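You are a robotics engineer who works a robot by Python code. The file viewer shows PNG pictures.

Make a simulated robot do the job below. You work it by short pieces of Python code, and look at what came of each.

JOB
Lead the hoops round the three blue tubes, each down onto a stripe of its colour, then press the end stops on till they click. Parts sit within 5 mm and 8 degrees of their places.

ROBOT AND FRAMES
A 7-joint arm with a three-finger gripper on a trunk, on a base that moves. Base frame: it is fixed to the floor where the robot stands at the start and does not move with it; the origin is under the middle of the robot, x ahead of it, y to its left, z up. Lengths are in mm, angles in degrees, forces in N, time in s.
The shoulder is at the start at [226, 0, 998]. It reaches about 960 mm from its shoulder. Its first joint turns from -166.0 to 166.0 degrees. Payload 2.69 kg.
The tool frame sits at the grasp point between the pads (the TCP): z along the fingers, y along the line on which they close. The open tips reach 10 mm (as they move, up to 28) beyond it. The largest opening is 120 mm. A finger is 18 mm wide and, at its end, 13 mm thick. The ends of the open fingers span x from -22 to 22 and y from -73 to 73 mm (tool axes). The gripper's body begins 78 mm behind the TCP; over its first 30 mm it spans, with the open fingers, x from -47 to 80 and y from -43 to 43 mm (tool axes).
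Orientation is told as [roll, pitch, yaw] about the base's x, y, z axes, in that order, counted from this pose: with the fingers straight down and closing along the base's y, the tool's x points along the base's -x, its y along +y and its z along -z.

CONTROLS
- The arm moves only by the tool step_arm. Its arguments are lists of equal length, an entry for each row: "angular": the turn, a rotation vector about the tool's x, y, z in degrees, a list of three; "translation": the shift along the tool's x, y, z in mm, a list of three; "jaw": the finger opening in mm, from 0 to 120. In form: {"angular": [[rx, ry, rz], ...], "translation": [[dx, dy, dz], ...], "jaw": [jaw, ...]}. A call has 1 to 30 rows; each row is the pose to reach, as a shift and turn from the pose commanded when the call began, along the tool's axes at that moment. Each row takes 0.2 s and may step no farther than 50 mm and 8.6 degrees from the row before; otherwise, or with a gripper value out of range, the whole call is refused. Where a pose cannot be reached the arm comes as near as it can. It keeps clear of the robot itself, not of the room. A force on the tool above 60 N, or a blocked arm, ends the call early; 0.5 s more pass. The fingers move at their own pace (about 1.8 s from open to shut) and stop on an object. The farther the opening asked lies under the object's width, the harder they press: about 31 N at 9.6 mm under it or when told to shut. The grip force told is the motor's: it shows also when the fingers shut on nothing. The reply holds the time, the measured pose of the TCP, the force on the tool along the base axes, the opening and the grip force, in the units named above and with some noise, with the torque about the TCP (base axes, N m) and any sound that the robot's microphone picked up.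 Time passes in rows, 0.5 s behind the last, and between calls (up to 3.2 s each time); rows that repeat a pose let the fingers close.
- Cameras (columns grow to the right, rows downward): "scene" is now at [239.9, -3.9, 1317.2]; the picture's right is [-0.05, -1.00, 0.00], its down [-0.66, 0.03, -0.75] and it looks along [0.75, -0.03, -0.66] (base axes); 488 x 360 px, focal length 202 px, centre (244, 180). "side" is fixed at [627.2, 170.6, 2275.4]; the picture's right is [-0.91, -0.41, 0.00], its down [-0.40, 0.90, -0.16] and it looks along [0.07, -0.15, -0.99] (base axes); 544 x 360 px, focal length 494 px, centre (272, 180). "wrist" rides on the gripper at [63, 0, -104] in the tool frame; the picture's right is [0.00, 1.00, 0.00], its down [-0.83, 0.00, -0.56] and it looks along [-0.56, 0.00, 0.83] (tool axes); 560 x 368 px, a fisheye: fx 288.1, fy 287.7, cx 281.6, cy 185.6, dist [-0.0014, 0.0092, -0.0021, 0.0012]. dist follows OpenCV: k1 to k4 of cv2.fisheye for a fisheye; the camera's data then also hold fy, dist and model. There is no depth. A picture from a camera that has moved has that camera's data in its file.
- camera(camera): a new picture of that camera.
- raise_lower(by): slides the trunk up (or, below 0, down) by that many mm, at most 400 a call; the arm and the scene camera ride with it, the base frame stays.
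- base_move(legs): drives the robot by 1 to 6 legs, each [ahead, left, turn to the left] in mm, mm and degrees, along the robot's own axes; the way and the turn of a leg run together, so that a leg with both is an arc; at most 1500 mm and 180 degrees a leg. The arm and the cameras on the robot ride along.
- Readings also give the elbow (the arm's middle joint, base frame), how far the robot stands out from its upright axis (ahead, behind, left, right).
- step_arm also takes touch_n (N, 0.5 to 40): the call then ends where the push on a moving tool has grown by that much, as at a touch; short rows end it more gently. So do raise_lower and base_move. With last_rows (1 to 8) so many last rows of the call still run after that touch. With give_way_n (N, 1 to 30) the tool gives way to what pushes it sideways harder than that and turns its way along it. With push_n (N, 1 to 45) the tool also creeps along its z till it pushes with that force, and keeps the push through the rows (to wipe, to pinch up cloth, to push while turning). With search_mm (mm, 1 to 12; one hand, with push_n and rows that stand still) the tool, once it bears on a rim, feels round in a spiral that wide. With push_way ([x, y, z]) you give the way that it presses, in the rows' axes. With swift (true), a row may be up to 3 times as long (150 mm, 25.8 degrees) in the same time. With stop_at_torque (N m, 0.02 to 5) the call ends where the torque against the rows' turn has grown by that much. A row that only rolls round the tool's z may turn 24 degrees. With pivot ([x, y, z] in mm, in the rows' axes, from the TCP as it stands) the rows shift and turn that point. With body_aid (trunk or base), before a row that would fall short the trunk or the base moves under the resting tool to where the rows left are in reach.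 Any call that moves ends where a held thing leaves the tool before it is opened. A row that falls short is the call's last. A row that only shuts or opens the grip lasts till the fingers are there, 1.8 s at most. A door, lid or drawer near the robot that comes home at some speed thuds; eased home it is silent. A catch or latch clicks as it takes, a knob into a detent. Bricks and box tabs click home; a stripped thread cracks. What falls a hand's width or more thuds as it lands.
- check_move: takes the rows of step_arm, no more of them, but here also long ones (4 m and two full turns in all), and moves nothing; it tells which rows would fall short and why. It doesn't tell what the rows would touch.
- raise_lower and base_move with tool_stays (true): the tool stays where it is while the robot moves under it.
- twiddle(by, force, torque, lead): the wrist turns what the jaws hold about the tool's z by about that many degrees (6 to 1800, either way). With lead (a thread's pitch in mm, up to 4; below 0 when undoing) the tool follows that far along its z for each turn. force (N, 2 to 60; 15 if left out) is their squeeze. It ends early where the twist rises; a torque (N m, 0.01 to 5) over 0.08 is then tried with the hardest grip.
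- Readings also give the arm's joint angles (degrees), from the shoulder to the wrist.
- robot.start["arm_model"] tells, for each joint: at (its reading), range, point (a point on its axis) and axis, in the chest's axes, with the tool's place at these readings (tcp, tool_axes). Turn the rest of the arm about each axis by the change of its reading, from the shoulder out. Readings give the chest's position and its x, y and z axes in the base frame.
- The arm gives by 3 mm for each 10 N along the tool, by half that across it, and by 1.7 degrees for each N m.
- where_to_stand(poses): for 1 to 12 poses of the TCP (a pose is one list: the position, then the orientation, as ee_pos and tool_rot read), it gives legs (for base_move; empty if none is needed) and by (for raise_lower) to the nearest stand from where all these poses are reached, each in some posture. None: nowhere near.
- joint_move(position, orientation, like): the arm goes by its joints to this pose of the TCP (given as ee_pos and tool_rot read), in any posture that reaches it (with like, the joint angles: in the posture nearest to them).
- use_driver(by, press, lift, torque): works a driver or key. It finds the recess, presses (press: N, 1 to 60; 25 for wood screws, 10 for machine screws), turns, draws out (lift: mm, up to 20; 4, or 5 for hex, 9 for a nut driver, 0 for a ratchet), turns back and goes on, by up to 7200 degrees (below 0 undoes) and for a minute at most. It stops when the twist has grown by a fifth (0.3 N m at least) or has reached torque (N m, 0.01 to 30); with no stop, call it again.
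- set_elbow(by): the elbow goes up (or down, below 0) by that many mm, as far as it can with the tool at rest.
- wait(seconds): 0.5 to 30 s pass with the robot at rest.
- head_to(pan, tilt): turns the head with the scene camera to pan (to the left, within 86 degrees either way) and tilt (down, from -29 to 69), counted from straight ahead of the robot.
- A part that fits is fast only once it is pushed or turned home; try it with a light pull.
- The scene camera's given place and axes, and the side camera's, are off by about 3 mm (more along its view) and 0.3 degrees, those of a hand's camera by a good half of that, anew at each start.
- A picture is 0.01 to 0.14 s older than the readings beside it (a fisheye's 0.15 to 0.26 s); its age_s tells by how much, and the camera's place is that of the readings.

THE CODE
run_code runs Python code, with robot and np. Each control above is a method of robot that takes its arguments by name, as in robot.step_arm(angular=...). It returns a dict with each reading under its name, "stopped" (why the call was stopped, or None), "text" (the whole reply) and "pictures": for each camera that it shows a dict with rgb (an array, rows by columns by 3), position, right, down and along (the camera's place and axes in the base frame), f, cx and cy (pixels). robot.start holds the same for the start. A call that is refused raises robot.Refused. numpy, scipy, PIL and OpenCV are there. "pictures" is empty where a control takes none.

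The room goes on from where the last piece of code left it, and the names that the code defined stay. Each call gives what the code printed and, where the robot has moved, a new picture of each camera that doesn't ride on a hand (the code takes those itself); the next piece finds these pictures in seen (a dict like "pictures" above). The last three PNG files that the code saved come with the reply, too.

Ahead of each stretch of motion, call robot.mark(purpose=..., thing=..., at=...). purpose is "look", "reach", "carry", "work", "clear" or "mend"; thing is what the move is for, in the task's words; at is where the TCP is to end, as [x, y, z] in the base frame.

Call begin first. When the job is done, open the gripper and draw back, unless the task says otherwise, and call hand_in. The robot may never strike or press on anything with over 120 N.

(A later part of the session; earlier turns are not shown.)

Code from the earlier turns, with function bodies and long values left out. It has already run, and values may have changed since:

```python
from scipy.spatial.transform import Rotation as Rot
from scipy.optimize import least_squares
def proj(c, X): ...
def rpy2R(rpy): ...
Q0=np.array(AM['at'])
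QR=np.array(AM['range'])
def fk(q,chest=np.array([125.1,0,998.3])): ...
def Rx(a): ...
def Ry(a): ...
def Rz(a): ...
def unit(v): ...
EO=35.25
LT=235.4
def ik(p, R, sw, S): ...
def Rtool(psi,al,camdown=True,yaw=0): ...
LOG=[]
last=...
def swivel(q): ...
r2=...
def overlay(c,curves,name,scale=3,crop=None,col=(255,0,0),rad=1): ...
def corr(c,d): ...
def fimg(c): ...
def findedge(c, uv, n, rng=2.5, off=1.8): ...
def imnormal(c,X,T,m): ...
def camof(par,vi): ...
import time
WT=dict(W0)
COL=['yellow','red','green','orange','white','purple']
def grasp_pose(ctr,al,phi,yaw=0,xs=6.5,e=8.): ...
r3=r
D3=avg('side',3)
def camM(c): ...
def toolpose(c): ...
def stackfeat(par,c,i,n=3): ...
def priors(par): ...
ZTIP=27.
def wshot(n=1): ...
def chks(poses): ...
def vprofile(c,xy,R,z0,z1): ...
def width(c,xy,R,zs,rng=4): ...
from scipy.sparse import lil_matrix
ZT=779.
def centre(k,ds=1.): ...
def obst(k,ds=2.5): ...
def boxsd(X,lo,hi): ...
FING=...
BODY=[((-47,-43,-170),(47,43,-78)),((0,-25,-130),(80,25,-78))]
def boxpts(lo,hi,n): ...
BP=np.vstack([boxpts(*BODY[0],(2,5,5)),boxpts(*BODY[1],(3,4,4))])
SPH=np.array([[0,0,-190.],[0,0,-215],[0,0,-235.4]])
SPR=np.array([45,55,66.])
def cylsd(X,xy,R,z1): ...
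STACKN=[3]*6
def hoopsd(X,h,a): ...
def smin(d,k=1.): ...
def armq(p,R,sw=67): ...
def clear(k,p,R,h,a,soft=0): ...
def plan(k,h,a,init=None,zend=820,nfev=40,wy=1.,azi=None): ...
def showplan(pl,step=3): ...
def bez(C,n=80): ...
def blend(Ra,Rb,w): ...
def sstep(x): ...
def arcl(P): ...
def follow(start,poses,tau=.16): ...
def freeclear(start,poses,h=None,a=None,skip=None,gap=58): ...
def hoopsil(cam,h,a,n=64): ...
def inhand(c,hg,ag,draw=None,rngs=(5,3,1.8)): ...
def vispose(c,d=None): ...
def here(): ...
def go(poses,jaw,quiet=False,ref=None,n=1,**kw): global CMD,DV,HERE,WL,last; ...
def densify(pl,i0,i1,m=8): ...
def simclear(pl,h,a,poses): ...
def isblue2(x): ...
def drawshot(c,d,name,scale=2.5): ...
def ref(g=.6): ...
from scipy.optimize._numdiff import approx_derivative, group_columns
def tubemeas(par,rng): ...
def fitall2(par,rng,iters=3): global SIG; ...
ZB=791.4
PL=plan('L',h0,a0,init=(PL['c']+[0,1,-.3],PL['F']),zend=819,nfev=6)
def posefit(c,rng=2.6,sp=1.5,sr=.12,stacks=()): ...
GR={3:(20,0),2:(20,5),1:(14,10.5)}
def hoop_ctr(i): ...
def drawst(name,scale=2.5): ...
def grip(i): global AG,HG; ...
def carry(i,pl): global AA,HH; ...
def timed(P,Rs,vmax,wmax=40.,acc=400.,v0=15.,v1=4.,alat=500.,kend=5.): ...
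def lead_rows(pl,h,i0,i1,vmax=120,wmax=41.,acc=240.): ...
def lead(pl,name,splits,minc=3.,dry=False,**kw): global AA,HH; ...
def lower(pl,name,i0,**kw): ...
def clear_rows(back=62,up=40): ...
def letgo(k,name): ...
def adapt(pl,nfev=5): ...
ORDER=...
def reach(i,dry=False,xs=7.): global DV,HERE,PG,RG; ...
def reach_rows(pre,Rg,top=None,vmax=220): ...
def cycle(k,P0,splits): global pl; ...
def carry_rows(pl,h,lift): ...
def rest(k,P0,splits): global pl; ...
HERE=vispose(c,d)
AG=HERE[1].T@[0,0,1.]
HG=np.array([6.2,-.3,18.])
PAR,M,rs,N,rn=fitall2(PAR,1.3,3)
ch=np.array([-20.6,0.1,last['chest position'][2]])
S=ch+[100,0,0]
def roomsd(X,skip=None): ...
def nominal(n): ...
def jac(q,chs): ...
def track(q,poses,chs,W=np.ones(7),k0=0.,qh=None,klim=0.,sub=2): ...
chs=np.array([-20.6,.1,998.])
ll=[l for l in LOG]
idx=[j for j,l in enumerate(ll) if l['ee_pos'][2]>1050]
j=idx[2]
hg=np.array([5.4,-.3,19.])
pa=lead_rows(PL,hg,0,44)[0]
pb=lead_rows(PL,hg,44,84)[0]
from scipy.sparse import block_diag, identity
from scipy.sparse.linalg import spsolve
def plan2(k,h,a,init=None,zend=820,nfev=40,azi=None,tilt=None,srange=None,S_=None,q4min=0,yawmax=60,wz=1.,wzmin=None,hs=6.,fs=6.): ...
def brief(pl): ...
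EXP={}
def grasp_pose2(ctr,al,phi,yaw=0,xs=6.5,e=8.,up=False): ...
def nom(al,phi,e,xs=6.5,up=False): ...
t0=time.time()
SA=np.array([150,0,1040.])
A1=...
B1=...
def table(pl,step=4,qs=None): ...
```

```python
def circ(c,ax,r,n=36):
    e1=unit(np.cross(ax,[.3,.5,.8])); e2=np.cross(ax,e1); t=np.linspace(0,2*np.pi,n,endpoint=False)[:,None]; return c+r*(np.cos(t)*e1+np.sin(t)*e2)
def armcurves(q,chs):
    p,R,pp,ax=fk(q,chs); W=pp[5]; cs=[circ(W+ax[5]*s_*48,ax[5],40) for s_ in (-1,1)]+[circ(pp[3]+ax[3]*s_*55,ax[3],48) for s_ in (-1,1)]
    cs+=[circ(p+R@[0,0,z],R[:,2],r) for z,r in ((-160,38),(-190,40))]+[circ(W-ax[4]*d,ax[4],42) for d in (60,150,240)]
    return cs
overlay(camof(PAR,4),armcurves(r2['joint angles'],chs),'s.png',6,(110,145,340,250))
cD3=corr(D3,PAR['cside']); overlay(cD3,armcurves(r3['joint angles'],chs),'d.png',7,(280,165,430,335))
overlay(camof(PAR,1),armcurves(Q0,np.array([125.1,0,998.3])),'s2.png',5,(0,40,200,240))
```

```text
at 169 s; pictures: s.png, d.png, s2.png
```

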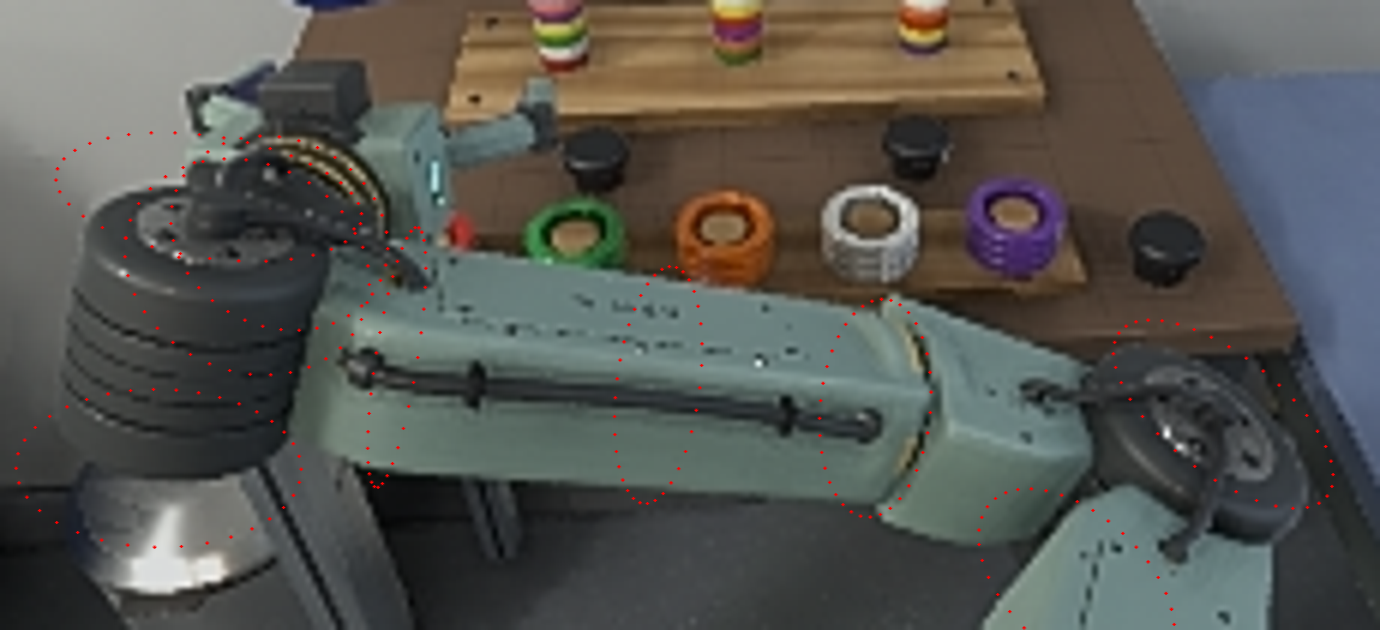

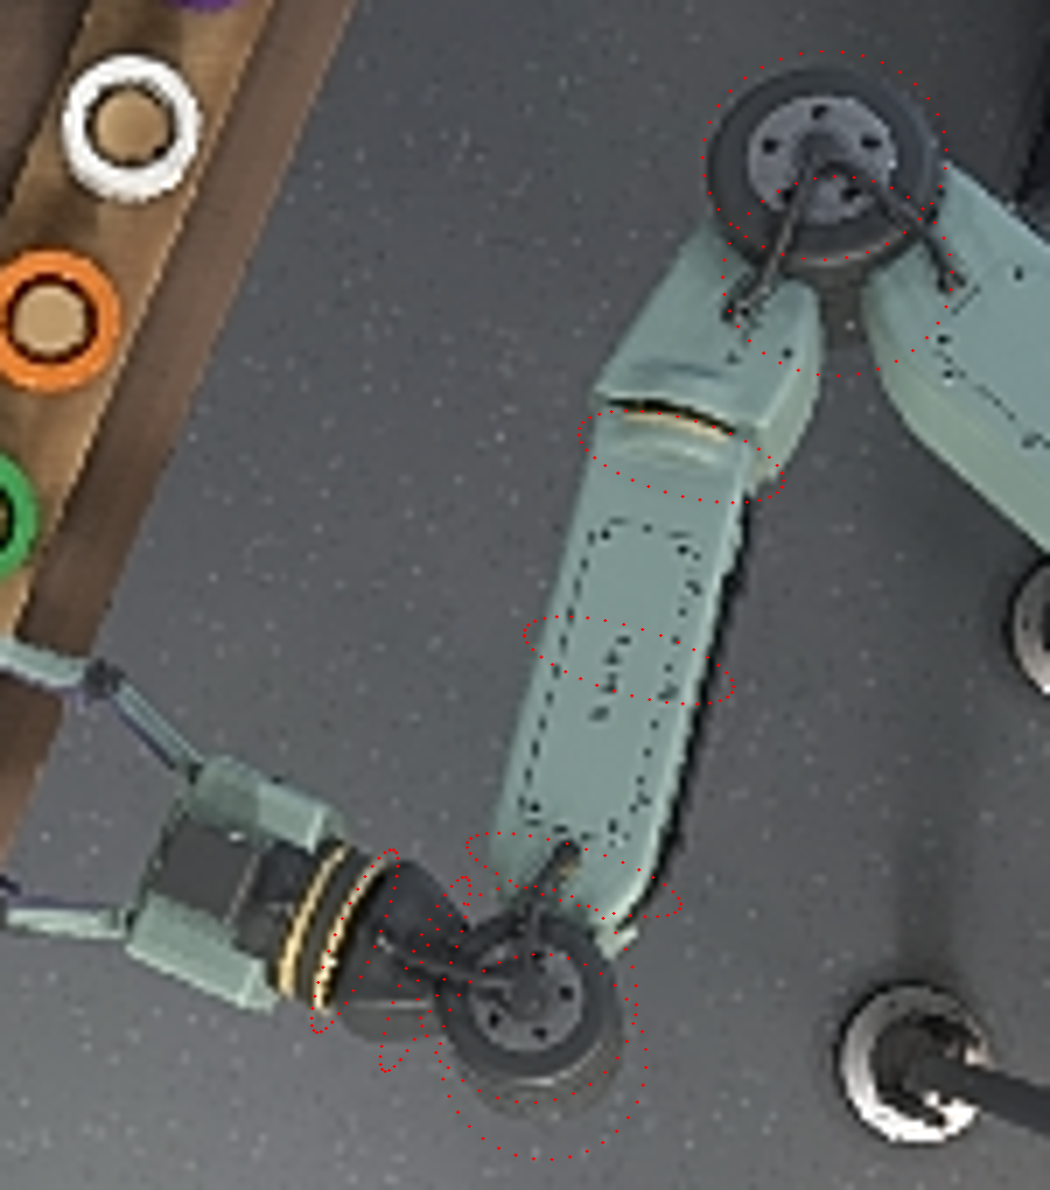

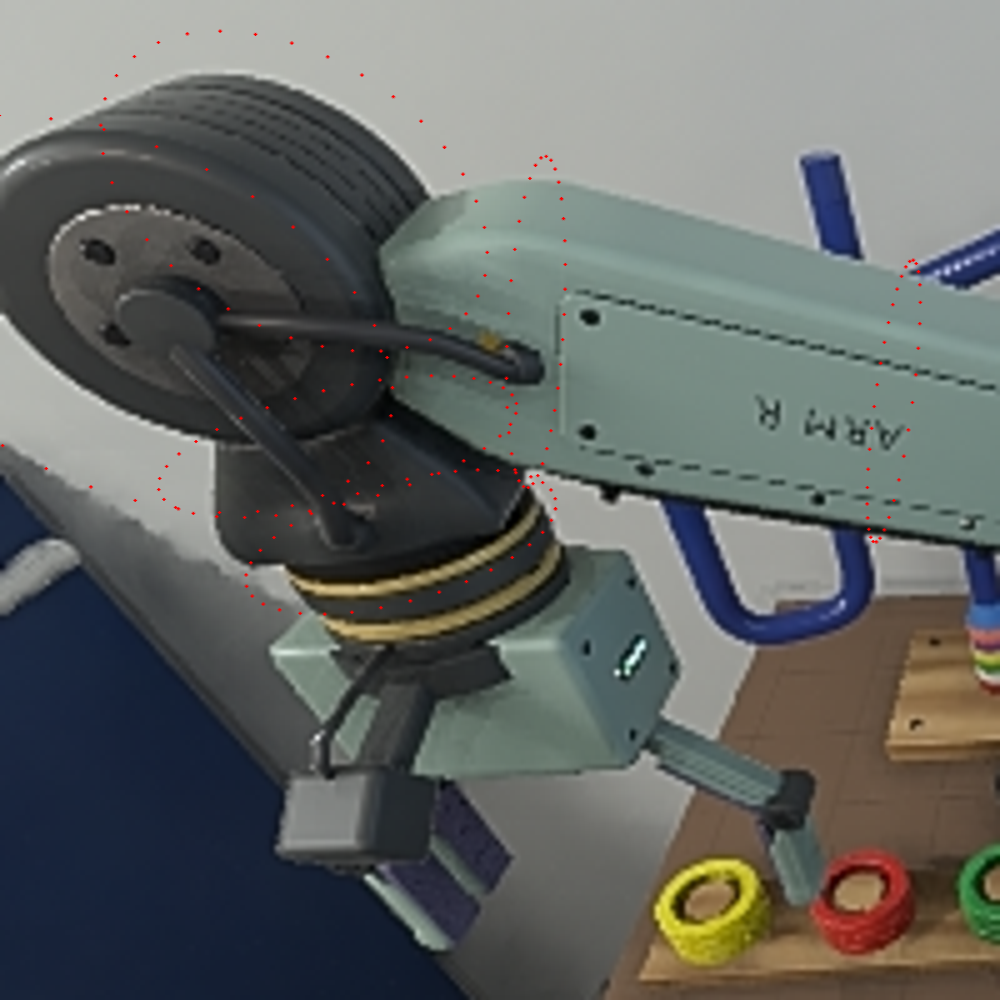

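```python
SPR=np.array([42,46,52.])
SA=np.array([150,0,1034.]); chA=SA-[100,0,0]
hR,aR=nom(10,5,5.); print(hR,aR); t0=time.time(); CA={}
for nm,az,ti in (('a',[12,12,12,35,42,28,25,15,0,5,15],[0]*11),('b',[5,0,10,35,42,28,25,20,-10,0,15],[0,0,0,0,-10,0,5,-5,-15,0,0]),('c',[15,10,20,35,42,28,30,25,15,10,20],[0,0,0,0,-10,0,0,0,0,0,0])):
    sx=[0,115,165,215,260,310,350,375,410,480,600]
    CA[nm]=plan2('R',hR,aR,zend=827,azi=lambda s:np.interp(s,sx,az),tilt=lambda s:np.interp(s,sx,ti),nfev=80,S_=SA,q4min=40,yawmax=45,hs=5.2,fs=5.,wz=1.6)
    print(nm,brief(CA[nm]),time.time()-t0)
best=min(CA.values(),key=lambda q:q['cost'])
def predict(pl,sw,chs):
    p=pl['c']-pl['R']@pl['h']; q=ik(p[0],pl['R'][0],sw,chs+[100,0,0])[2]
    C,Rs,u=densify(pl,0,len(p)-1,2); return track(q,list(zip(C-Rs@pl['h'],Rs)),chs)[::2]
table(best,3,predict(best,55,chA))
```

```text
[ 8.99 -0.3  22.  ] [-0.98  0.09 -0.17]
a cost 11484 it 79 min [ 3.4  3.  15.6 23.7 16. ] yaw 5..49 down -13..36 rot 445 31.96451497077942
b cost 18561 it 79 min [ 2.   3.2  3.9 28.7 12.3] yaw 11..48 down -16..36 rot 441 64.3662052154541
c cost 13717 it 79 min [ 2.8  3.  16.  28.5 13.4] yaw 7..49 down -12..36 rot 454 97.08589005470276
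0 [ 823 -165 1155] yaw    5 dn    9 W [ 571 -189 1204] [ 11.1  19.5  42.3 287.3 339.2] [ 66  77 -52 106  51 -55  31]
3 [ 823 -165 1119] yaw    5 dn    8 W [ 570 -189 1164] [  8.8  17.   36.9 250.  299.7] [ 68  73 -55 108  47 -52  30]
6 [ 823 -165 1082] yaw    5 dn    7 W [ 569 -189 1122] [  8.5  17.7  36.6 211.1 259.1] [ 70  68 -58 111  43 -49  28]
9 [ 823 -166 1051] yaw    5 dn    5 W [ 568 -188 1083] [  7.8   8.1  36.6 173.2 221.5] [ 72  65 -63 112  39 -44  22]
12 [ 823 -167 1044] yaw    5 dn    3 W [ 568 -188 1065] [  6.9   9.1  35.  159.7 206.1] [ 74  65 -66 112  35 -39  15]
15 [ 824 -168 1040] yaw    6 dn    0 W [ 568 -191 1048] [  5.9   9.4  34.3 150.5 191.4] [ 76  65 -70 112  31 -34  10]
18 [ 825 -171 1036] yaw    7 dn   -3 W [ 569 -198 1028] [  5.2   6.6  34.3 145.7 172.9] [ 78  66 -73 111  27 -27   3]
21 [ 828 -179 1030] yaw   10 dn   -6 W [ 574 -217 1009] [  4.5   4.1  33.7 143.5 152. ] [ 80  70 -79 109  20 -18  -6]
24 [ 835 -194 1031] yaw   12 dn   -2 W [ 581 -239 1021] [  5.6   5.   29.2 164.8 160.2] [ 81  81 -85 105  14 -12 -16]
27 [ 842 -212 1039] yaw   11 dn    6 W [ 589 -254 1063] [  7.9  11.   23.9 187.  201.1] [ 81  99 -93 102  16  -9 -19]
30 [ 852 -238 1053] yaw   11 dn   15 W [ 606 -275 1119] [  7.9   7.   33.4 226.1 254.2] [  77  119 -105   95   27    1  -12]
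33 [ 855 -245 1056] yaw   12 dn   25 W [ 624 -285 1162] [  7.4   6.2  35.4 250.7 290.6] [  67  134 -123   88   34   15    2]
36 [ 856 -248 1056] yaw   17 dn   32 W [ 645 -303 1193] [  6.5   5.9  38.1 270.6 317.3] [  58  138 -138   79   30   30   15]
39 [ 858 -251 1056] yaw   27 dn   36 W [ 669 -336 1209] [  5.5   5.3  37.  286.8 335.2] [  53  134 -144   66   27   46   25]
42 [ 860 -258 1055] yaw   39 dn   33 W [ 689 -387 1197] [  5.    4.8  36.5 283.6 336.9] [  50  125 -144   49   28   63   33]
45 [ 862 -266 1050] yaw   48 dn   20 W [ 696 -438 1144] [  4.4   4.   38.  244.6 310.5] [  50  113 -141   34   35   76   45]
48 [ 868 -270 1013] yaw   46 dn    8 W [ 691 -451 1058] [  6.2   7.6  32.5 174.2 243.2] [  52  106 -138   38   44   73   61]
51 [ 870 -269  983] yaw   44 dn    3 W [ 685 -446 1005] [  8.4  17.7  37.2 137.2 195.1] [  54  103 -137   42   49   69   71]
54 [ 872 -269  947] yaw   42 dn   -1 W [ 682 -443  951] [  8.1  13.7  36.8  94.2 147.5] [  54   98 -136   42   52   69   72]
57 [ 874 -268  926] yaw   41 dn   -6 W [ 681 -437  909] [  8.3  10.1  36.8  61.8 111. ] [  54   94 -134   41   55   69   75]
60 [ 874 -266  922] yaw   39 dn  -10 W [ 677 -428  885] [ 7.8  7.3 37.6 45.2 88.7] [  56   92 -132   44   59   68   76]
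63 [ 876 -265  919] yaw   34 dn  -13 W [ 669 -410  870] [ 6.5  4.5 36.1 33.6 66. ] [  58   92 -130   51   63   63   73]
66 [ 812 -247  925] yaw   26 dn  -12 W [ 589 -365  875] [24.6 28.4 75.1 25.6 49.1] [  73   99 -126   81   74   52   79]
69 [ 870 -225  910] yaw   18 dn   -9 W [ 631 -313  870] [ 4.1  4.8 27.2 33.9 17.6] [  67   96 -124   80   87   42   96]
72 [ 874 -212  912] yaw   14 dn   -7 W [ 629 -285  882] [ 7.8  9.4 24.3 52.1 19.6] [  68   96 -120   85   97   36   97]
75 [ 873 -184  918] yaw   14 dn   -6 W [ 626 -253  892] [ 8.3 17.1 34.3 51.8 28.8] [  68   96 -118   90  106   34   91]
78 [ 872 -157  923] yaw   14 dn   -5 W [ 625 -227  902] [ 8.2 14.4 33.1 51.4 39.5] [  67   99 -118   94  114   34   78]
81 [ 872 -149  922] yaw   14 dn   -3 W [ 625 -219  910] [ 7.7 11.8 29.6 47.9 47.9] [  65  102 -121   95  117   36   65]
84 [ 872 -142  919] yaw   15 dn   -1 W [ 625 -215  918] [ 7.1  7.7 26.2 47.9 56.5] [  63  107 -125   96  120   37   52]
87 [ 872 -136  914] yaw   15 dn    1 W [ 626 -211  926] [ 6.8  5.1 23.6 39.5 64.5] [  60  111 -129   97  121   38   41]
90 [ 872 -131  903] yaw   17 dn    5 W [ 628 -209  932] [ 6.9  5.2 20.5 32.9 69.5] [  57  115 -134   97  121   38   28]
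93 [ 872 -130  889] yaw   19 dn    9 W [ 633 -212  936] [ 8.   8.8 15.6 28.5 74.4] [  54  117 -138   95  117   36   18]
96 [ 872 -129  852] yaw   21 dn   13 W [ 640 -217  921] [ 2.  11.  31.4  9.2 58. ] [  51  116 -142   93  112   34   14]
98 [ 872 -129  827] yaw   22 dn   17 W [ 645 -219  910] [ 1.6 11.  26.4  8.9 47.4] [  49  115 -144   91  109   32   14]
at 169 s; pictures: none, as the robot has not moved
```

```python
import inspect
src=open('/dev/null').read()
def plan2(k,h,a,init=None,zend=820,nfev=40,azi=None,tilt=None,srange=None,S_=None,q4min=0,yawmax=60,wz=1.,hs=6.,fs=6.,pref=None,wf=1.):
    P,T,s=centre(k); ang=np.r_[0,np.cumsum(np.degrees(np.arccos(np.clip(np.sum(T[1:]*T[:-1],1),-1,1))))]; send=s[-1]
    P=np.vstack([P[0]+np.arange(14,0,-1)[:,None]*[0,0,1.],P]); T=np.vstack([np.tile(T[0],(14,1)),T]); s=np.r_[np.arange(-14,0),s]; ang=np.r_[np.zeros(14),ang]
    keep=~((s>send-80)&(P[:,2]<zend))
    if srange: keep&=(s>=srange[0])&(s<=srange[1])
    P,T,s,ang=P[keep],T[keep],s[keep],ang[keep]
    mt=s/10+ang/11; N=int(mt[-1]-mt[0])+1 if init is None else len(init[0]); u=np.linspace(mt[0],mt[-1],N); sn=np.interp(u,mt,s)
    A=np.stack([np.interp(u,mt,P[:,j]) for j in range(3)],1); TA_=np.stack([np.interp(u,mt,T[:,j]) for j in range(3)],1); TA_/=np.linalg.norm(TA_,axis=1,keepdims=True)
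    def frame(ax,f): f=unit(f-ax*(f@ax)); return np.stack([f,np.cross(ax,f),ax],1)
    Ft=frame(a,np.array([0,0,1.]))
    if init is None:
        Ri=np.array([frame(-t,np.array([1.,0,0]))@Rz(azi(x) if azi else 0)@Ry(tilt(x) if tilt else 0)@Ft.T for t,x in zip(TA_,sn)]); ci=A.copy()
    else:
        ci,Fw=init; Ri=Fw@Ft.T
    O=[obst(j) for j in 'LMR']; Pk,rk,_=O['LMR'.index(k)]; Pa=np.vstack([o[0][::3] for o in O]); ra=np.concatenate([o[1][::3] for o in O])
    near=lambda Q,X,m:np.argsort(np.linalg.norm(Q[None]-X[:,None],axis=-1),1)[:,:m]
    ih=near(Pk,ci,40); jf=near(Pk,ci,90); jb=near(Pa,ci-[60,0,0],50)
    sleeve=(A[:,2]<880)&(sn>send-75); hz=lambda x:np.maximum(x,0); S2_=S if S_ is None else S_
    low=A[:,2]<960
    def dec(x): return ci+x[:,:3],Rot.from_rotvec(x[:,3:],degrees=True).as_matrix()@Ri
    first=np.zeros(N); lastn=np.zeros(N)
    if not srange: first[0]=1; lastn[-1]=1
    if pref: pw,py,pd=[np.interp(sn,pref[0],v) for v in pref[1:]]
    else: pw,py,pd=np.full(N,.015),np.zeros(N),np.full(N,15.)
    def fn(x):
        c,R=dec(x); p=c-R@h; loc=lambda Q:np.einsum('nmi,nij->nmj',Q-p[:,None],R); w=lambda Q: p[:,None]+np.einsum('nij,mj->nmi',R,Q)
        dh=hoopsd(loc(Pk[ih]),h,a)-rk[ih]; X=loc(Pk[jf]); df=np.min([boxsd(X,*b) for b in FING[:4]],0)-rk[jf]
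        X=loc(Pa[jb]); db=np.min([boxsd(X,*b) for b in BODY+FING[4:]],0)-ra[jb]
        dr=np.full((N,len(BP)),99.); dw=np.full((N,3),99.)
        if low.any():
            dr[low]=roomsd(w(BP)[low]); dw[low]=roomsd(w(SPH)[low])-SPR
        W=p-LT*R[:,:,2]; d=np.linalg.norm(W-S2_,axis=1); dmax=2*np.hypot(360,EO)*np.cos(np.radians(max(q4min,12)/2-5.6)) if q4min else 9999
        yaw=np.degrees(np.arctan2(R[:,1,2],R[:,0,2])); dn=-np.degrees(np.arcsin(R[:,2,2])); nf=(1-first)[:,None]
        t1=np.where(sleeve,3.,9.5)[:,None]; t2=np.where(sleeve,1.5,hs)[:,None]; al=np.sum((c-A)*TA_,1); lat=np.linalg.norm(c-A-al[:,None]*TA_+1e-6,axis=1)
        return np.c_[hz(t1-dh)*.7*nf,hz(t2-dh)*3*nf,hz(fs+2-df)*.6*wf,hz(fs-df)*2.5*wf,hz(12-db)*1.,hz(10-dr)*.8,hz(18-dw)*.8,al*2.5,hz(lat-7)*20,hz(d-dmax)*.7,hz(np.abs(yaw)-yawmax)*.7,
                     (yaw-py)*pw,(dn-pd)*pw,(c-A)*np.where(sleeve,1.,.1)[:,None],(c-A)*3*(first+lastn)[:,None],(R@a-[0,0,1])*40*first[:,None]]
    def fsm(xf):
        c,R=dec(xf.reshape(N,6)); Rr=Rot.from_matrix(R); w=(Rr[1:]*Rr[:-1].inv()).as_rotvec(degrees=True); dz=np.diff(R[:,:,2],axis=0)*57.3
        return np.r_[np.c_[w*.45,dz*.7*wz].ravel(),np.c_[np.diff(w,axis=0)*1.,np.diff(dz,axis=0)*1.2*wz,np.diff(c-A,2,axis=0)*2.].ravel()]
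    sp=lil_matrix(((N-1)*6+(N-2)*9,N*6),dtype=int); o=0
    for i in range(N-1): sp[o:o+6,6*i:6*i+12]=1; o+=6
    for i in range(N-2): sp[o:o+9,6*i:6*i+18]=1; o+=9
    sp=sp.tocsr(); grp=np.arange(N*6)%18; x=np.zeros((N,6)); r1=fn(x); r2=fsm(x.ravel()); cost=np.sum(r1**2)+r2@r2; lam=3.
    for it in range(nfev):
        J1=np.stack([(fn(x+np.eye(6)[j]*1e-3)-r1)/1e-3 for j in range(6)],-1)
        J2=approx_derivative(fsm,x.ravel(),method='2-point',abs_step=1e-3,f0=r2,sparsity=(sp,grp))
        H=block_diag(list(np.einsum('nmi,nmj->nij',J1,J1)))+J2.T@J2; g=np.einsum('nmi,nm->ni',J1,r1).ravel()+J2.T@r2
        from scipy.sparse import diags
        Dm=diags(np.tile([6,6,6,1,1,1.],N))
        for _ in range(8):
            dx=spsolve((H+lam*Dm).tocsc(),-g).reshape(N,6); a1=fn(x+dx); a2=fsm((x+dx).ravel()); c2=np.sum(a1**2)+a2@a2
            if c2<cost: break
            lam*=4
        else: break
        imp=1-c2/cost; x=x+dx; r1,r2,cost=a1,a2,c2; lam=max(lam/3,1e-3)
        if imp<2e-4 and lam<.1: break
    c,R=dec(x); return dict(k=k,c=c,R=R,F=R@Ft,h=h,a=a,s=sn,cost=cost,it=it)
t0=time.time(); CA={}; KW=dict(zend=827,S_=SA,q4min=40,yawmax=46,hs=5.2,fs=5.,wz=1.2)
for nm,az,ti in (('a',[12,12,12,35,42,28,25,15,0,5,15],[0]*11),('b',[12,5,10,35,42,35,38,28,5,0,15],[0,0,0,0,-10,0,5,-5,-15,0,0])):
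    q=plan2('R',hR,aR,azi=lambda s:np.interp(s,sx,az),tilt=lambda s:np.interp(s,sx,ti),nfev=15,wf=.4,**KW)
    CA[nm]=plan2('R',hR,aR,init=(q['c'],q['F']),nfev=60,**KW)
    print(nm,brief(CA[nm]),time.time()-t0)
best=min(CA.values(),key=lambda q:q['cost'])
table(best,3)
def scan(pl,chs,sws=(-40,-20,0,15,30,45,60)):
    for sw in sws:
        qs=predict(pl,sw,chs); print(sw,'min',qs.min(0).round().astype(int),'max',qs.max(0).round().astype(int),'end',qs[-1].round().astype(int),'path',np.abs(np.diff(qs,axis=0)).sum(0).round().astype(int))
scan(best,chA)
```

```text
a cost 9462 it 59 min [ 2.7  3.1 17.5  6.7 10.4] yaw 4..49 down -24..40 rot 474 29.111911296844482
b cost 9454 it 59 min [ 2.7  3.1 18.4  6.7 10.4] yaw 4..49 down -24..40 rot 476 59.23430013656616
0 [ 823 -165 1155] yaw    9 dn   10 W [ 574 -204 1208] [ 11.3  19.5  42.4 289.4 343.2] 
3 [ 823 -165 1125] yaw    9 dn   10 W [ 573 -203 1177] [  9.   16.9  37.2 259.2 312. ] 
6 [ 823 -165 1095] yaw    8 dn    9 W [ 572 -202 1142] [  8.9  15.9  33.9 227.9 278.6] 
9 [ 823 -165 1064] yaw    7 dn    6 W [ 570 -197 1102] [  8.3  16.3  37.3 191.4 240.2] 
12 [ 823 -167 1043] yaw    6 dn    2 W [ 567 -188 1060] [  6.8   9.3  35.1 156.1 201.4] 
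15 [ 825 -171 1035] yaw    4 dn   -5 W [ 568 -184 1020] [  5.4   6.6  34.8 139.3 163.8] 
18 [ 826 -175 1032] yaw    4 dn  -12 W [ 574 -185  983] [  5.    5.2  36.7 118.  127.1] 
21 [ 828 -179 1030] yaw    6 dn  -18 W [ 582 -199  955] [  5.    4.7  36.5 103.8 100.4] 
24 [ 831 -188 1029] yaw   11 dn  -15 W [ 585 -228  967] [  4.9   4.5  35.  118.7 107.3] 
27 [ 839 -206 1037] yaw   13 dn   -1 W [ 586 -254 1029] [  7.4   9.5  28.9 167.5 167.9] 
30 [ 850 -231 1050] yaw   13 dn   15 W [ 605 -278 1114] [  7.7  10.8  32.3 220.2 249.3] 
33 [ 857 -248 1056] yaw   19 dn   31 W [ 646 -313 1190] [  6.6   5.9  38.1 270.7 315.7] 
36 [ 860 -256 1055] yaw   34 dn   40 W [ 693 -357 1224] [  5.4   4.9  36.6 299.9 353. ] 
39 [ 861 -260 1053] yaw   42 dn   36 W [ 705 -392 1210] [  5.    4.8  36.5 288.3 350.6] 
42 [ 862 -264 1051] yaw   47 dn   25 W [ 697 -427 1163] [  4.6   4.2  37.2 257.1 321.5] 
45 [ 864 -269 1042] yaw   49 dn    8 W [ 695 -458 1087] [  3.7   3.2  38.9 207.3 272.3] 
48 [ 868 -270 1017] yaw   46 dn    1 W [ 687 -454 1031] [  6.    5.   36.6 165.  223.6] 
51 [ 870 -269  988] yaw   43 dn    2 W [ 682 -445 1005] [  8.3  17.7  37.8 140.1 195.8] 
54 [ 872 -269  957] yaw   41 dn    1 W [ 679 -440  969] [  8.4  14.6  36.3 107.6 161.5] 
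57 [ 873 -269  931] yaw   40 dn   -5 W [ 678 -436  918] [  7.9  10.8  37.   69.  117.7] 
60 [ 874 -265  920] yaw   39 dn  -14 W [ 679 -424  864] [ 7.5  6.1 38.6 30.8 71.1] 
63 [ 873 -260  914] yaw   36 dn  -22 W [ 682 -406  824] [ 6.   4.9 37.3  9.8 32.1] 
66 [ 873 -255  912] yaw   34 dn  -23 W [ 676 -392  818] [ 4.6  4.5 35.9  7.8 17.3] 
69 [ 874 -243  909] yaw   22 dn  -16 W [ 645 -343  843] [ 2.7  3.1 32.4 22.9 12.9] 
72 [ 874 -221  910] yaw   14 dn   -7 W [ 628 -291  879] [ 6.4  7.1 25.5 42.2 17.9] 
75 [ 873 -192  916] yaw   12 dn   -4 W [ 624 -252  898] [ 8.6 17.7 32.4 56.7 34.8] 
78 [ 873 -163  922] yaw   11 dn   -1 W [ 622 -221  915] [ 8.4 16.1 35.5 64.  52.1] 
81 [ 872 -150  922] yaw   11 dn    1 W [ 621 -207  928] [ 7.8 12.6 32.1 61.1 66.4] 
84 [ 872 -142  919] yaw   11 dn    3 W [ 621 -197  936] [ 7.1  7.5 28.6 57.2 71.8] 
87 [ 872 -136  914] yaw   11 dn    4 W [ 621 -190  939] [ 6.8  5.1 26.8 44.9 73.2] 
90 [ 872 -132  905] yaw   12 dn    6 W [ 623 -190  938] [ 7.   4.9 24.4 32.5 72.6] 
93 [ 872 -130  888] yaw   16 dn    9 W [ 629 -200  936] [ 8.   9.4 18.4 26.2 71. ] 
96 [ 872 -129  858] yaw   20 dn   13 W [ 637 -213  922] [ 2.  11.  27.   8.7 58.8] 
99 [ 872 -129  827] yaw   21 dn   17 W [ 645 -218  911] [ 1.5 10.9 26.2  9.  47.6] 
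-40 min [ -25   33   17   29    8 -107 -138] max [ 31  87  82 113  57 -50  20] end [-10  41  49  91  31 -80 -57] path [116 145 132 184 149 145 339]
-20 min [  -9   27   -1   29   22 -103 -129] max [ 35  85  49 113  78 -41  41] end [  8  33  22  91  42 -72 -46] path [ 92 145 104 184 144 163 369]
0 min [  26   28  -27   29   34  -95 -118] max [ 51  86  10 113 106 -32  58] end [ 41  34 -24  91  54 -58 -33] path [ 67 152  98 184 165 176 384]
15 min [  39   32 -136   29   35  -85 -110] max [ 76 114 -16 113 138  34  57] end [  54  111 -136   91  107   26   10] path [118 213 187 184 199 247 344]
30 min [  41   40 -162   29   28  -69  -53] max [ 81 140 -31 113 135  81  95] end [  41  120 -156   91  114   40   19] path [120 223 201 184 199 221 301]
45 min [  45   48 -150   29   11  -60  -25] max [ 81 137 -44 113 135  79  90] end [  46  117 -149   91  111   35   16] path [108 209 177 184 211 221 248]
60 min [  48   52 -142   29   -6  -50   -6] max [ 82 133 -55 113 135  77  88] end [  50  115 -142   91  109   31   13] path [101 208 162 184 238 225 220]
at 169 s; pictures: none, as the robot has not moved
```

```python
SPR=np.array([42,46,62.]); _r2=roomsd
def roomsd(X,skip=None): return np.minimum(_r2(X,skip),boxsd(X,(560,-460,700),(720,-300,ZT)))
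t0=time.time(); CB={}; KW=dict(zend=832,S_=SA,q4min=38,yawmax=48,hs=5.,fs=5.,wz=1.3)
for al,phi,e in ((10,4,3.),(4,3.5,3.5),(0,3.5,3.5),(4,3.5,1.5)):
    h_,a_=nom(al,phi,e)
    q=plan2('R',h_,a_,azi=lambda s:np.interp(s,sx,[15,15,12,35,42,32,30,18,0,5,15]),nfev=12,wf=.4,**KW)
    q=CB[al,e]=plan2('R',h_,a_,init=(q['c'],q['F']),nfev=45,**KW)
    cl=clear('R',q['c']-q['R']@h_,q['R'],h_,a_); s=q['s']
    print(al,e,brief(q),[cl[(s>a)&(s<b),:2].min(0).round(1).tolist() for a,b in ((60,165),(165,300),(300,440),(440,530))],round(time.time()-t0))
```

```text
10 3.0 cost 8224 it 40 min [ 2.8  3.2 19.3 22.7 13.1] yaw 4..49 down -19..38 rot 467 [[4.8, 4.5], [4.1, 3.8], [2.8, 3.2], [6.7, 4.8]] 21
4 3.5 cost 8545 it 44 min [ 2.6  3.  19.6 14.7 13.3] yaw 4..49 down -15..34 rot 447 [[3.9, 3.9], [4.3, 4.0], [2.6, 3.0], [6.8, 4.9]] 45
0 3.5 cost 8501 it 44 min [ 2.4  2.8 11.1  9.  13.8] yaw 0..49 down -15..32 rot 447 [[4.3, 4.3], [4.5, 4.0], [2.4, 2.8], [6.9, 4.9]] 69
4 1.5 cost 8010 it 44 min [ 2.7  3.1 21.1 14.8 13.6] yaw 4..48 down -14..31 rot 445 [[4.0, 3.9], [4.8, 4.3], [2.7, 3.1], [6.8, 4.9]] 91
at 169 s; pictures: none, as the robot has not moved
```

```python
GR[2]=(10,4.5); EE={3:8.5,2:4.,1:5.}
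hR,aR=nom(10,4.5,4.); q=CB[10,3.]
KW=dict(zend=826,S_=SA,q4min=38,yawmax=48,hs=5.,fs=5.,wz=1.3)
PR=plan2('R',hR,aR,init=(q['c'],q['F']),nfev=25,**KW); print(brief(PR))
def track(q,poses,chs):
    q=np.array(q,float); out=[]; err=[]
    for p1,R1 in poses:
        for it in range(3):
            p,R,J,_=jac(q,chs); sc_=np.r_[[300.]*3,1,1,1]; e=np.r_[p1-p,Rot.from_matrix(R1@R.T).as_rotvec()]/sc_; J=J/sc_[:,None]
            free=np.ones(7,bool); dq=np.zeros(7)
            for _ in range(4):
                Jf=J[:,free]; dq[free]=np.degrees(Jf.T@np.linalg.solve(Jf@Jf.T+1e-5*np.eye(6),e-J[:,~free]@np.radians(dq[~free])))
                bad=free&((q+dq>QR[:,1])|(q+dq<QR[:,0]))
                if not bad.any(): break
                dq[bad]=(np.clip(q+dq,QR[:,0],QR[:,1])-q)[bad]; free&=~bad
            q=q+dq
        out.append(q.copy()); err.append(np.linalg.norm(fk(q,chs)[0]-p1))
    track.err=max(err); return np.array(out)
def armclear(qs,chs):
    d=[]
    for q in qs:
        p,R,pp,ax=fk(q,chs); F=pp[5]-np.array([0,40,80,150,220,290])[:,None]*ax[4]; X=np.vstack([F,pp[3]]); r=np.r_[50,[42]*5,68]
        d.append((np.minimum(_r2(X),boxsd(X,(-300,-1000,700),(900,-350,748)))-r).min())
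    return np.array(d)
def simcycles(pl,chs,q,seq,n):
    global HERE
    keep=HERE; out=[]
    for i in seq:
        pg,Rg=grasp_pose(np.r_[PAR['P'][i],ZB+10*n-5],*GR[n],e=EE[n]); HERE=fk(q,chs)[:2]
        ps=reach_rows(pg+[-3,0,12],Rg)+[(pg,Rg)]; q1=track(q,ps,chs); e1=track.err
        HERE=(pg,Rg); q2=track(q1[-1],carry_rows(pl,pl['h'],30),chs); e2=track.err
        C,Rs,u=densify(pl,0,len(pl['c'])-1,2); q3=track(q2[-1],list(zip(C-Rs@pl['h'],Rs)),chs); e3=track.err
        HERE=fk(q3[-1],chs)[:2]; q4=track(q3[-1],clear_rows(),chs); q=q4[-1]; al=np.vstack([q1,q2,q3,q4])
        print(COL[i][:3],'peg',q1[-1].round().astype(int),'tip',q2[-1].round().astype(int),'end',q3[-1].round().astype(int),'err',np.round([e1,e2,e3],1),'lim',np.where((np.minimum(al-QR[:,0],QR[:,1]-al)<.5).any(0))[0]+1,'arm clr',armclear(al,chs).min().round())
        out.append((q1,q2,q3,q4))
    HERE=keep; return out
seqR=[COL.index(c) for c in ORDER['R']]
p0,Ra=here(); qA=track(last['joint angles'],[(p0,Ra)],ch)[0]
for t in np.linspace(0,1,8): qA=track(qA,[(p0,Ra)],ch+(chA-ch)*t)[0]
print(qA); o=simcycles(PR,chA,qA,seqR,2)
print(o[0][2][::8].round().astype(int))
```

```text
cost 8852 it 23 min [ 2.8  3.1 18.9 25.7 12.2] yaw 2..49 down -21..38 rot 471
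[ 26.22  56.12 -73.29 109.5   -8.4  -92.61  61.84]
pur peg [ 117   52 -111  134    8  -30   44] tip [ 79  99 -72 102  72 -30  35] end [  69   88 -106   91   25   -3   65] err [0. 0. 0.] lim [2] arm clr 24.0
yel peg [  22   50 -100  122  -31 -100   83] tip [ 59  70 -40 102  57 -62  15] end [  69   88 -106   91   25   -3   64] err [0. 0. 0.] lim [2] arm clr 24.0
red peg [  44   48 -109  132  -33  -91   79] tip [ 62  72 -44 102  59 -59  16] end [  69   88 -106   91   25   -3   64] err [0. 0. 0.] lim [2] arm clr 24.0
ora peg [  90   51 -121  142  -26  -61   72] tip [ 57  68 -37 102  56 -64  13] end [  69   88 -106   91   25   -3   64] err [ 0.  15.9  0. ] lim [2 4] arm clr 24.0
whi peg [ 106   54 -118  140  -15  -44   65] tip [ 80 102 -74 102  72 -27  37] end [  68   88 -106   91   23   -3   67] err [0. 0. 0.] lim [4] arm clr 24.0
gre peg [  66   51 -117  139  -31  -79   78] tip [ 50  64 -28 102  52 -70   8] end [  69   88 -106   91   25   -3   64] err [ 0.  11.2  0. ] lim [2 4] arm clr 24.0
[[  79   99  -72  102   72  -30   35]
 [  79   93  -73  106   60  -30   41]
 [  79   85  -75  110   45  -31   45]
 [  79   78  -78  113   21  -31   38]
 [  78   68  -80  113   -4  -28   29]
 [  77   55  -76  109  -24  -16   25]
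 [  79   60  -78  104  -31   -6   19]
 [  81   94  -93  101  -25   -7   18]
 [  74  121 -106   85  -11   17   33]
 [  59  121 -117   55   -6   56   49]
 [  53  112 -117   37   -2   71   53]
 [  55  102 -110   32    9   74   56]
 [  58   96 -107   37   17   69   68]
 [  61   94 -109   45   20   61   80]
 [  63   89 -108   49   24   56   80]
 [  65   82 -105   52   30   53   84]
 [  68   79 -102   61   36   45   84]
 [  73   76  -99   73   44   30   85]
 [  76   73  -93   86   61    8   98]
 [  74   56  -76   93   58  -12  100]
 [  72   54  -73   97   45  -19   97]
 [  72   59  -78   99   35  -19   87]
 [  73   64  -82  100   29  -19   79]
 [  73   75  -91   98   25  -13   69]
 [  71   84 -101   94   23   -5   64]]
at 169 s; pictures: none, as the robot has not moved
```

```python
robot.mark(purpose='reach',thing='purple hoop',at=[630,-160,815])
r=robot.raise_lower(by=43); print(r['text']); last=r
r=robot.base_move(legs=[[67,0,0]],tool_stays=True); print(r['text']); last=r
WL=wshot(2); DV,ne,md=posefit(WL); HERE=vispose(WL,DV); CMD=(np.array(r['ee_pos']),rpy2R(r['tool_rot'])); print(HERE[0],ne,md)
```

```text
time: 170.0
ee_pos: [788.7, 159.5, 936.0]
tool_rot: [-8.8, -69.5, -2.5]
contact_force: [-0.2, -0.5, -0.6]
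moment: [-0.05, 0.01, 0.04]
finger_gap: 72.6
gripper_force: 0.0
joint angles: [20.5, 63.6, -66.4, 96.2, -2.3, -86.4, 59.7]
elbow: [400.5, -83.2, 885.9]
trunk travel left (down, up): [-611.0, 2.0]
robot x, y, heading: [-149.6, 2.9, -0.3]
stands out: [975.0, 306.0, 306.0, 306.0]
chest position: [-20.7, -0.2, 1033.4]
chest axes: [[1.0, 0.0, -0.0001], [0.0, 1.0, 0.0], [0.0001, 0.0, 1.0]]
head pan, tilt: [-2.6, 41.4]
time: 172.0
ee_pos: [786.6, 159.6, 937.6]
tool_rot: [-8.9, -69.8, -2.4]
contact_force: [0.1, 0.2, -0.2]
moment: [-0.01, 0.04, 0.02]
finger_gap: 72.6
gripper_force: 0.0
joint angles: [24.1, 59.9, -68.9, 109.7, -4.7, -95.6, 59.4]
elbow: [447.5, -98.5, 863.2]
trunk travel left (down, up): [-611.0, 2.0]
robot x, y, heading: [-83.4, -0.4, 0.0]
stands out: [907.0, 306.0, 306.0, 306.0]
chest position: [44.7, -0.7, 1033.6]
chest axes: [[1.0, 0.0, 0.0004], [0.0, 1.0, 0.0], [-0.0004, 0.0, 1.0]]
head pan, tilt: [-2.6, 41.4]
[788.48 158.73 935.53] 634 0.19356357201393826
at 172 s; pictures: scene, side
```

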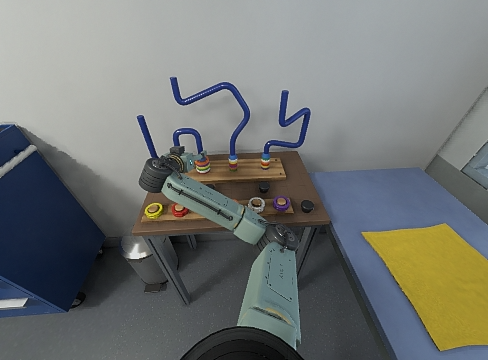

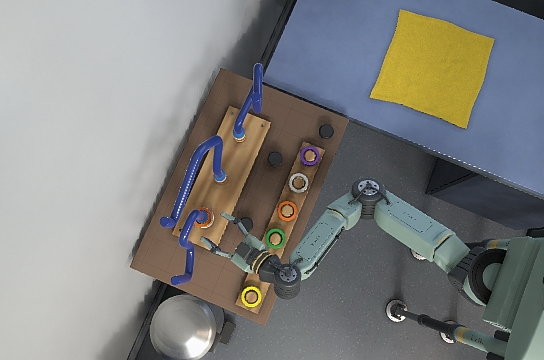

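```python
ch=np.array([44.7,-.4,1033.5]); S=ch+[100,0,0]; ZB=792.1; PAR['H'][2]=792.0; PAR['H'][3]=10.
def inhand(c,hg,ag,draw=None,rngs=(5,3,1.8),toponly=False):
    cam=corr(WT,PAR['cwrist']); cam['rgb']=c['rgb']; cam['fl']=fimg(c); x=np.zeros(5)
    def dec(x): return hg+x[:3], Rot.from_rotvec([0,x[3],x[4]],degrees=True).apply(ag)
    for rg in rngs:
        X,T,m,vis=hoopsil(cam,*dec(x)); uv,n=imnormal(cam,X,T,m); o,ci,co,g=findedge(cam,uv,n,rg)
        if toponly: vis[64:128]=False
        idx=np.where(vis&(g>4))[0]; mv=uv[idx]+o[idx,None]*n[idx]; nn=n[idx]; X0=X[idx]; h_,a_=dec(x)
        def res(y):
            h2,a2=dec(y); Rr=Rot.align_vectors([a2],[a_])[0]
            return np.sum((proj(cam,h2+Rr.apply(X0-h_))-mv)*nn,1)
        def f(y):
            rr=res(y)/.35; return np.r_[np.sign(rr)*np.sqrt(np.log1p(rr**2)),y/([2,2.,2,.2,.2] if toponly else [2,1.,1.5,6,6])]
        x=least_squares(f,x).x
    rr=res(x); h,a=dec(x)
    if draw:
        X,T,m,vis=hoopsil(cam,h,a); overlay(cam,[X[vis]],draw,6,(190,70,380,200),(0,255,255))
    return h,a,x,len(idx),np.median(np.abs(rr))
def reach_rows(pre,Rg,top=None,vmax=220):
    p0,Ra=here(); top=top or 905; d=pre-p0
    C=bez([p0,np.r_[p0[:2]+[-45,0]+d[:2]*.1,max(top,p0[2])],np.r_[pre[:2]+[8,0],top],pre+[0,0,45],pre],70); s=arcl(C)
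    return timed(C,blend(Ra,Rg,sstep(s/s[-1]*1.15)),vmax,acc=450,v0=50,v1=3,kend=4)[0]
YAWP={0:8}
def reach(i,dry=False,xs=6.8):
    global PG,RG,DV,HERE,HW
    n=STACKN[i]; PG,RG=grasp_pose(hoop_ctr(i),*GR[n],yaw=YAWP.get(i,0),xs=xs,e=EE[n]); HW=RG.T@(hoop_ctr(i)-PG); pre=PG+[0,0,11]
    for top in (905,925,945,970):
        ps=reach_rows(pre,RG,top); fc=freeclear(here(),ps,gap=72)
        if min(fc['body_room'],fc['wrist_room'])>12 and fc['fing_room']>4: break
    tx=chks(ps+[(PG,RG)]); qs=track(last['joint angles'],ps,ch); print(COL[i],top,len(ps),fc,tx,qs[-1].round(),qs[:,3].max().round(),armclear(qs,ch).min().round())
    assert min(fc['hand_tube'],fc['body_room'],fc['wrist_room'])>5 and fc['fing_room']>4 and 'every' in tx
    if dry: return
    robot.mark(purpose='reach',thing=COL[i]+' hoop',at=PG.round().tolist())
    r=go(ps,72,n=2,ref=ref()); assert not r['stopped']; look(i)
def look(i):
    global CTR
    p,R=here(); h,a,x,n_,md=inhand(WL,R.T@(hoop_ctr(i)-p),R.T@[0,0,1.],'pre.png',toponly=True); CTR=p+R@h
    rdg=(toolpose(WL)[0]+np.array(last['ee_pos']))/2
    print('  hoop off model',(CTR-hoop_ctr(i)).round(1),n_,round(md,2),'picture minus readings',(p-rdg).round(1))
reach(5)
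```

```text
purple 905 14 {'hand_tube': 27.2, 'body_room': 25.3, 'wrist_room': 108.0, 'fing_room': 7.0, 'q4': 140.1, 'q6min': 31.0, 'q6max': 96.2} every row is in reach [ 116.   49. -108.  135.   14.  -32.   37.] 140.0 29.0
t 175.7 p [ 631.5 -161.3  831. ] err [ 0.  -0.7  0.1] [-0.1  0.1 -0.1] vis [-1.6 -0.6  0.6] 752 F [-0.3, 0.0, -0.9] M [0.0, -0.01, -0.02] gap 72.6 0.0 q [116, 50, -109, 135, 12, -32, 40]  
  hoop off model [ 0.3 -1.   0.4] 42 0.19 picture minus readings [ 0.7 -1.2 -0.6]
at 176 s; pictures: scene, side, pre.png
```

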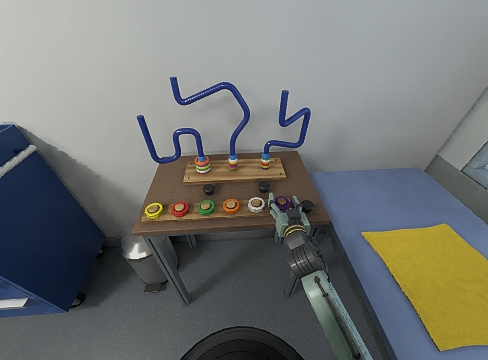

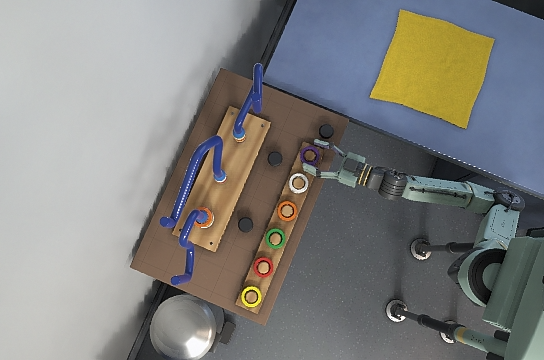

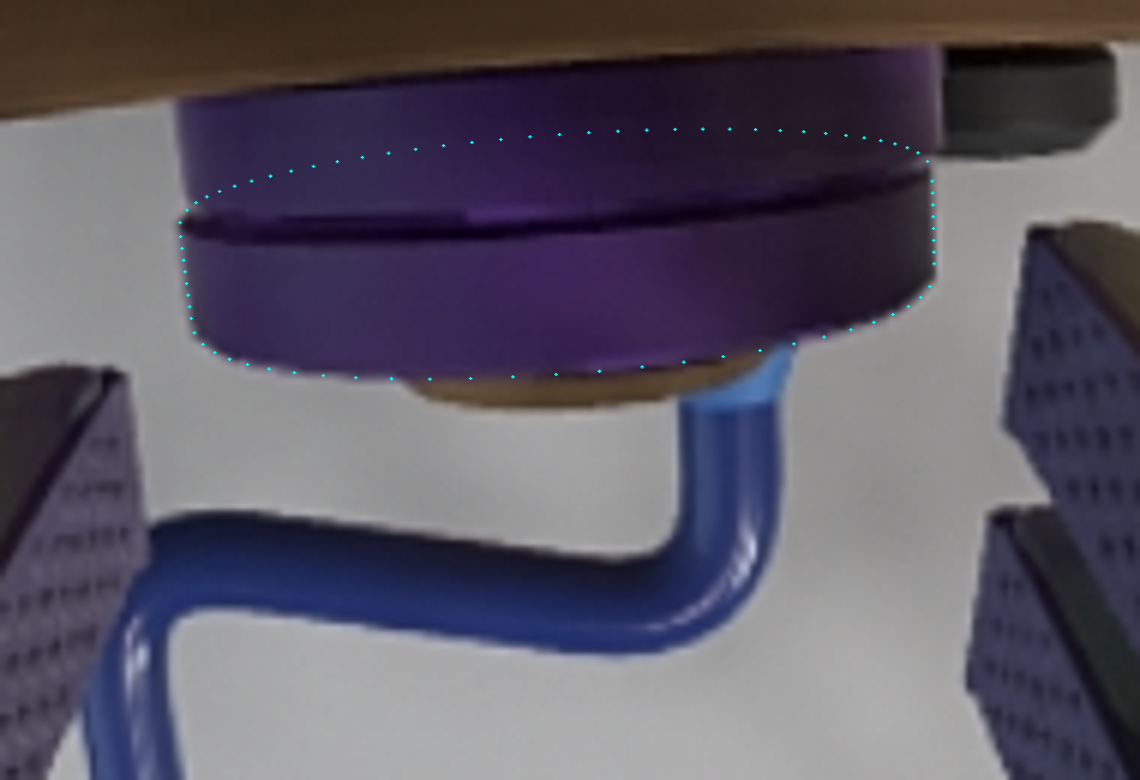

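```python
def grip(i):
    global HG,AG,PG
    p0,Ra=here(); PG=CTR-RG@(HW+[0,-.3,0]); C=bez([p0,np.r_[PG[:2],p0[2]-4],PG],20); ps=timed(C,blend(Ra,RG,np.linspace(0,1,20)),40,v0=20,v1=12,acc=200,kend=6)[0]
    robot.mark(purpose='reach',thing=COL[i]+' hoop',at=PG.round().tolist())
    r=go(ps+[(PG,RG)],[72]*len(ps)+[47],ref=ref(1.),n=2)
    p,R=here(); AG=R.T@[0,0,1.]; HG,_,x,n_,md=inhand(WL,R.T@(CTR-p),AG,'pre.png',toponly=True); print('  in hand',HG.round(1),'wanted',HW.round(1),n_,round(md,2))
    assert not r['stopped'] and 54<r['finger_gap']<61 and np.linalg.norm(r['contact_force'])<12
    assert -2.4<HG[0]-HW[0]<3 and HG[2]<26.5,'grip off'
def carry_rows(pl,h,lift):
    p0,Ra=here(); c0=p0+Ra@h; c1=pl['c'][0]; Rb=pl['R'][0]; up=np.array([0,0,1.])
    zt=Rb[:,2]; cm=c0+up*lift; H=c1[2]-cm[2]; back=unit(np.r_[(c0-c1)[:2],0]*[1,.15,0]); b2=-unit(zt*[1,1,0])
    C=np.vstack([np.linspace(c0,cm,10)[:-1],bez([cm,cm+up*40,cm+up*H*.3+[75,0,0],c1+back*105+up*15,c1+b2*35+up*40,c1])])
    s=arcl(C); Rs=blend(Ra,Rb,sstep((s-lift)/(s[-1]-lift-10)))
    return timed(C-Rs@h,Rs,np.where(s<lift*.75,60,220),acc=420,v1=3,kend=4.5)[0]
def carry(i,pl):
    global HH,AA
    h=np.array([HG[0],-.3,HG[2]]); ps=carry_rows(pl,h,{3:20,2:24,1:32}[STACKN[i]]); fc=freeclear(here(),ps,h,AG,i); tx=chks(ps); qs=track(last['joint angles'],ps,ch); print(len(ps),fc,tx,qs[-1].round(),qs[:,3].max().round())
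    assert min(fc['hand_tube'],fc['body_room'],fc['wrist_room'])>5 and fc['hoop_tube']>2 and 'every' in tx
    robot.mark(purpose='carry',thing=COL[i]+' hoop',at=ps[-1][0].round().tolist())
    r=go(ps,47,n=2,ref=ref()); STACKN[i]-=1; assert not r['stopped']
    HH,AA,x,n_,md=inhand(WL,h,AG,'h.png'); print('  in hand',HH.round(1),x.round(1),n_,round(md,2),'axis off plan',np.degrees(np.arccos(np.clip(AA@pl['a'],-1,1))).round(1))
    return x,md
grip(5); carry(5,PR); drawshot(WL,DV,'w.png')
```

```text
t 177.4 p [ 630.3 -160.9  820.1] err [-1.4  0.5 -0.2] [-0.1  0.   0.1] vis [ 0.1  0.3 -0.4] 661 F [0.0, 0.3, 0.2] M [-0.03, 0.01, 0.0] gap 57.3 26.3 q [117, 49, -110, 134, 12, -30, 39]  
  in hand [ 9.5 -0.1 23.2] wanted [ 9.  0. 23.] 38 0.36
16 {'hand_tube': 19.4, 'body_room': 23.2, 'wrist_room': 103.1, 'fing_room': 4.0, 'hoop_tube': 2.6, 'q4': 136.3, 'q6min': 29.7, 'q6max': 44.7} every row is in reach [ 76.  94. -67. 101.  70. -35.  31.] 137.0
t 181.1 p [ 801.3 -171.6 1169. ] err [-0.7 -1.5  0.7] [-0.2  0.1 -0.1] vis [-2.1 -0.4  0.9] 221 F [0.4, 1.0, 0.5] M [0.0, 0.01, 0.0] gap 57.3 26.0 q [76, 94, -68, 102, 70, -35, 32]  
  in hand [ 8.7 -0.3 24.7] [-0.8 -0.   1.5  0.1 -0.1] 75 0.16 axis off plan 0.1
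at 181 s; pictures: scene, side, pre.png, h.png, w.png
```

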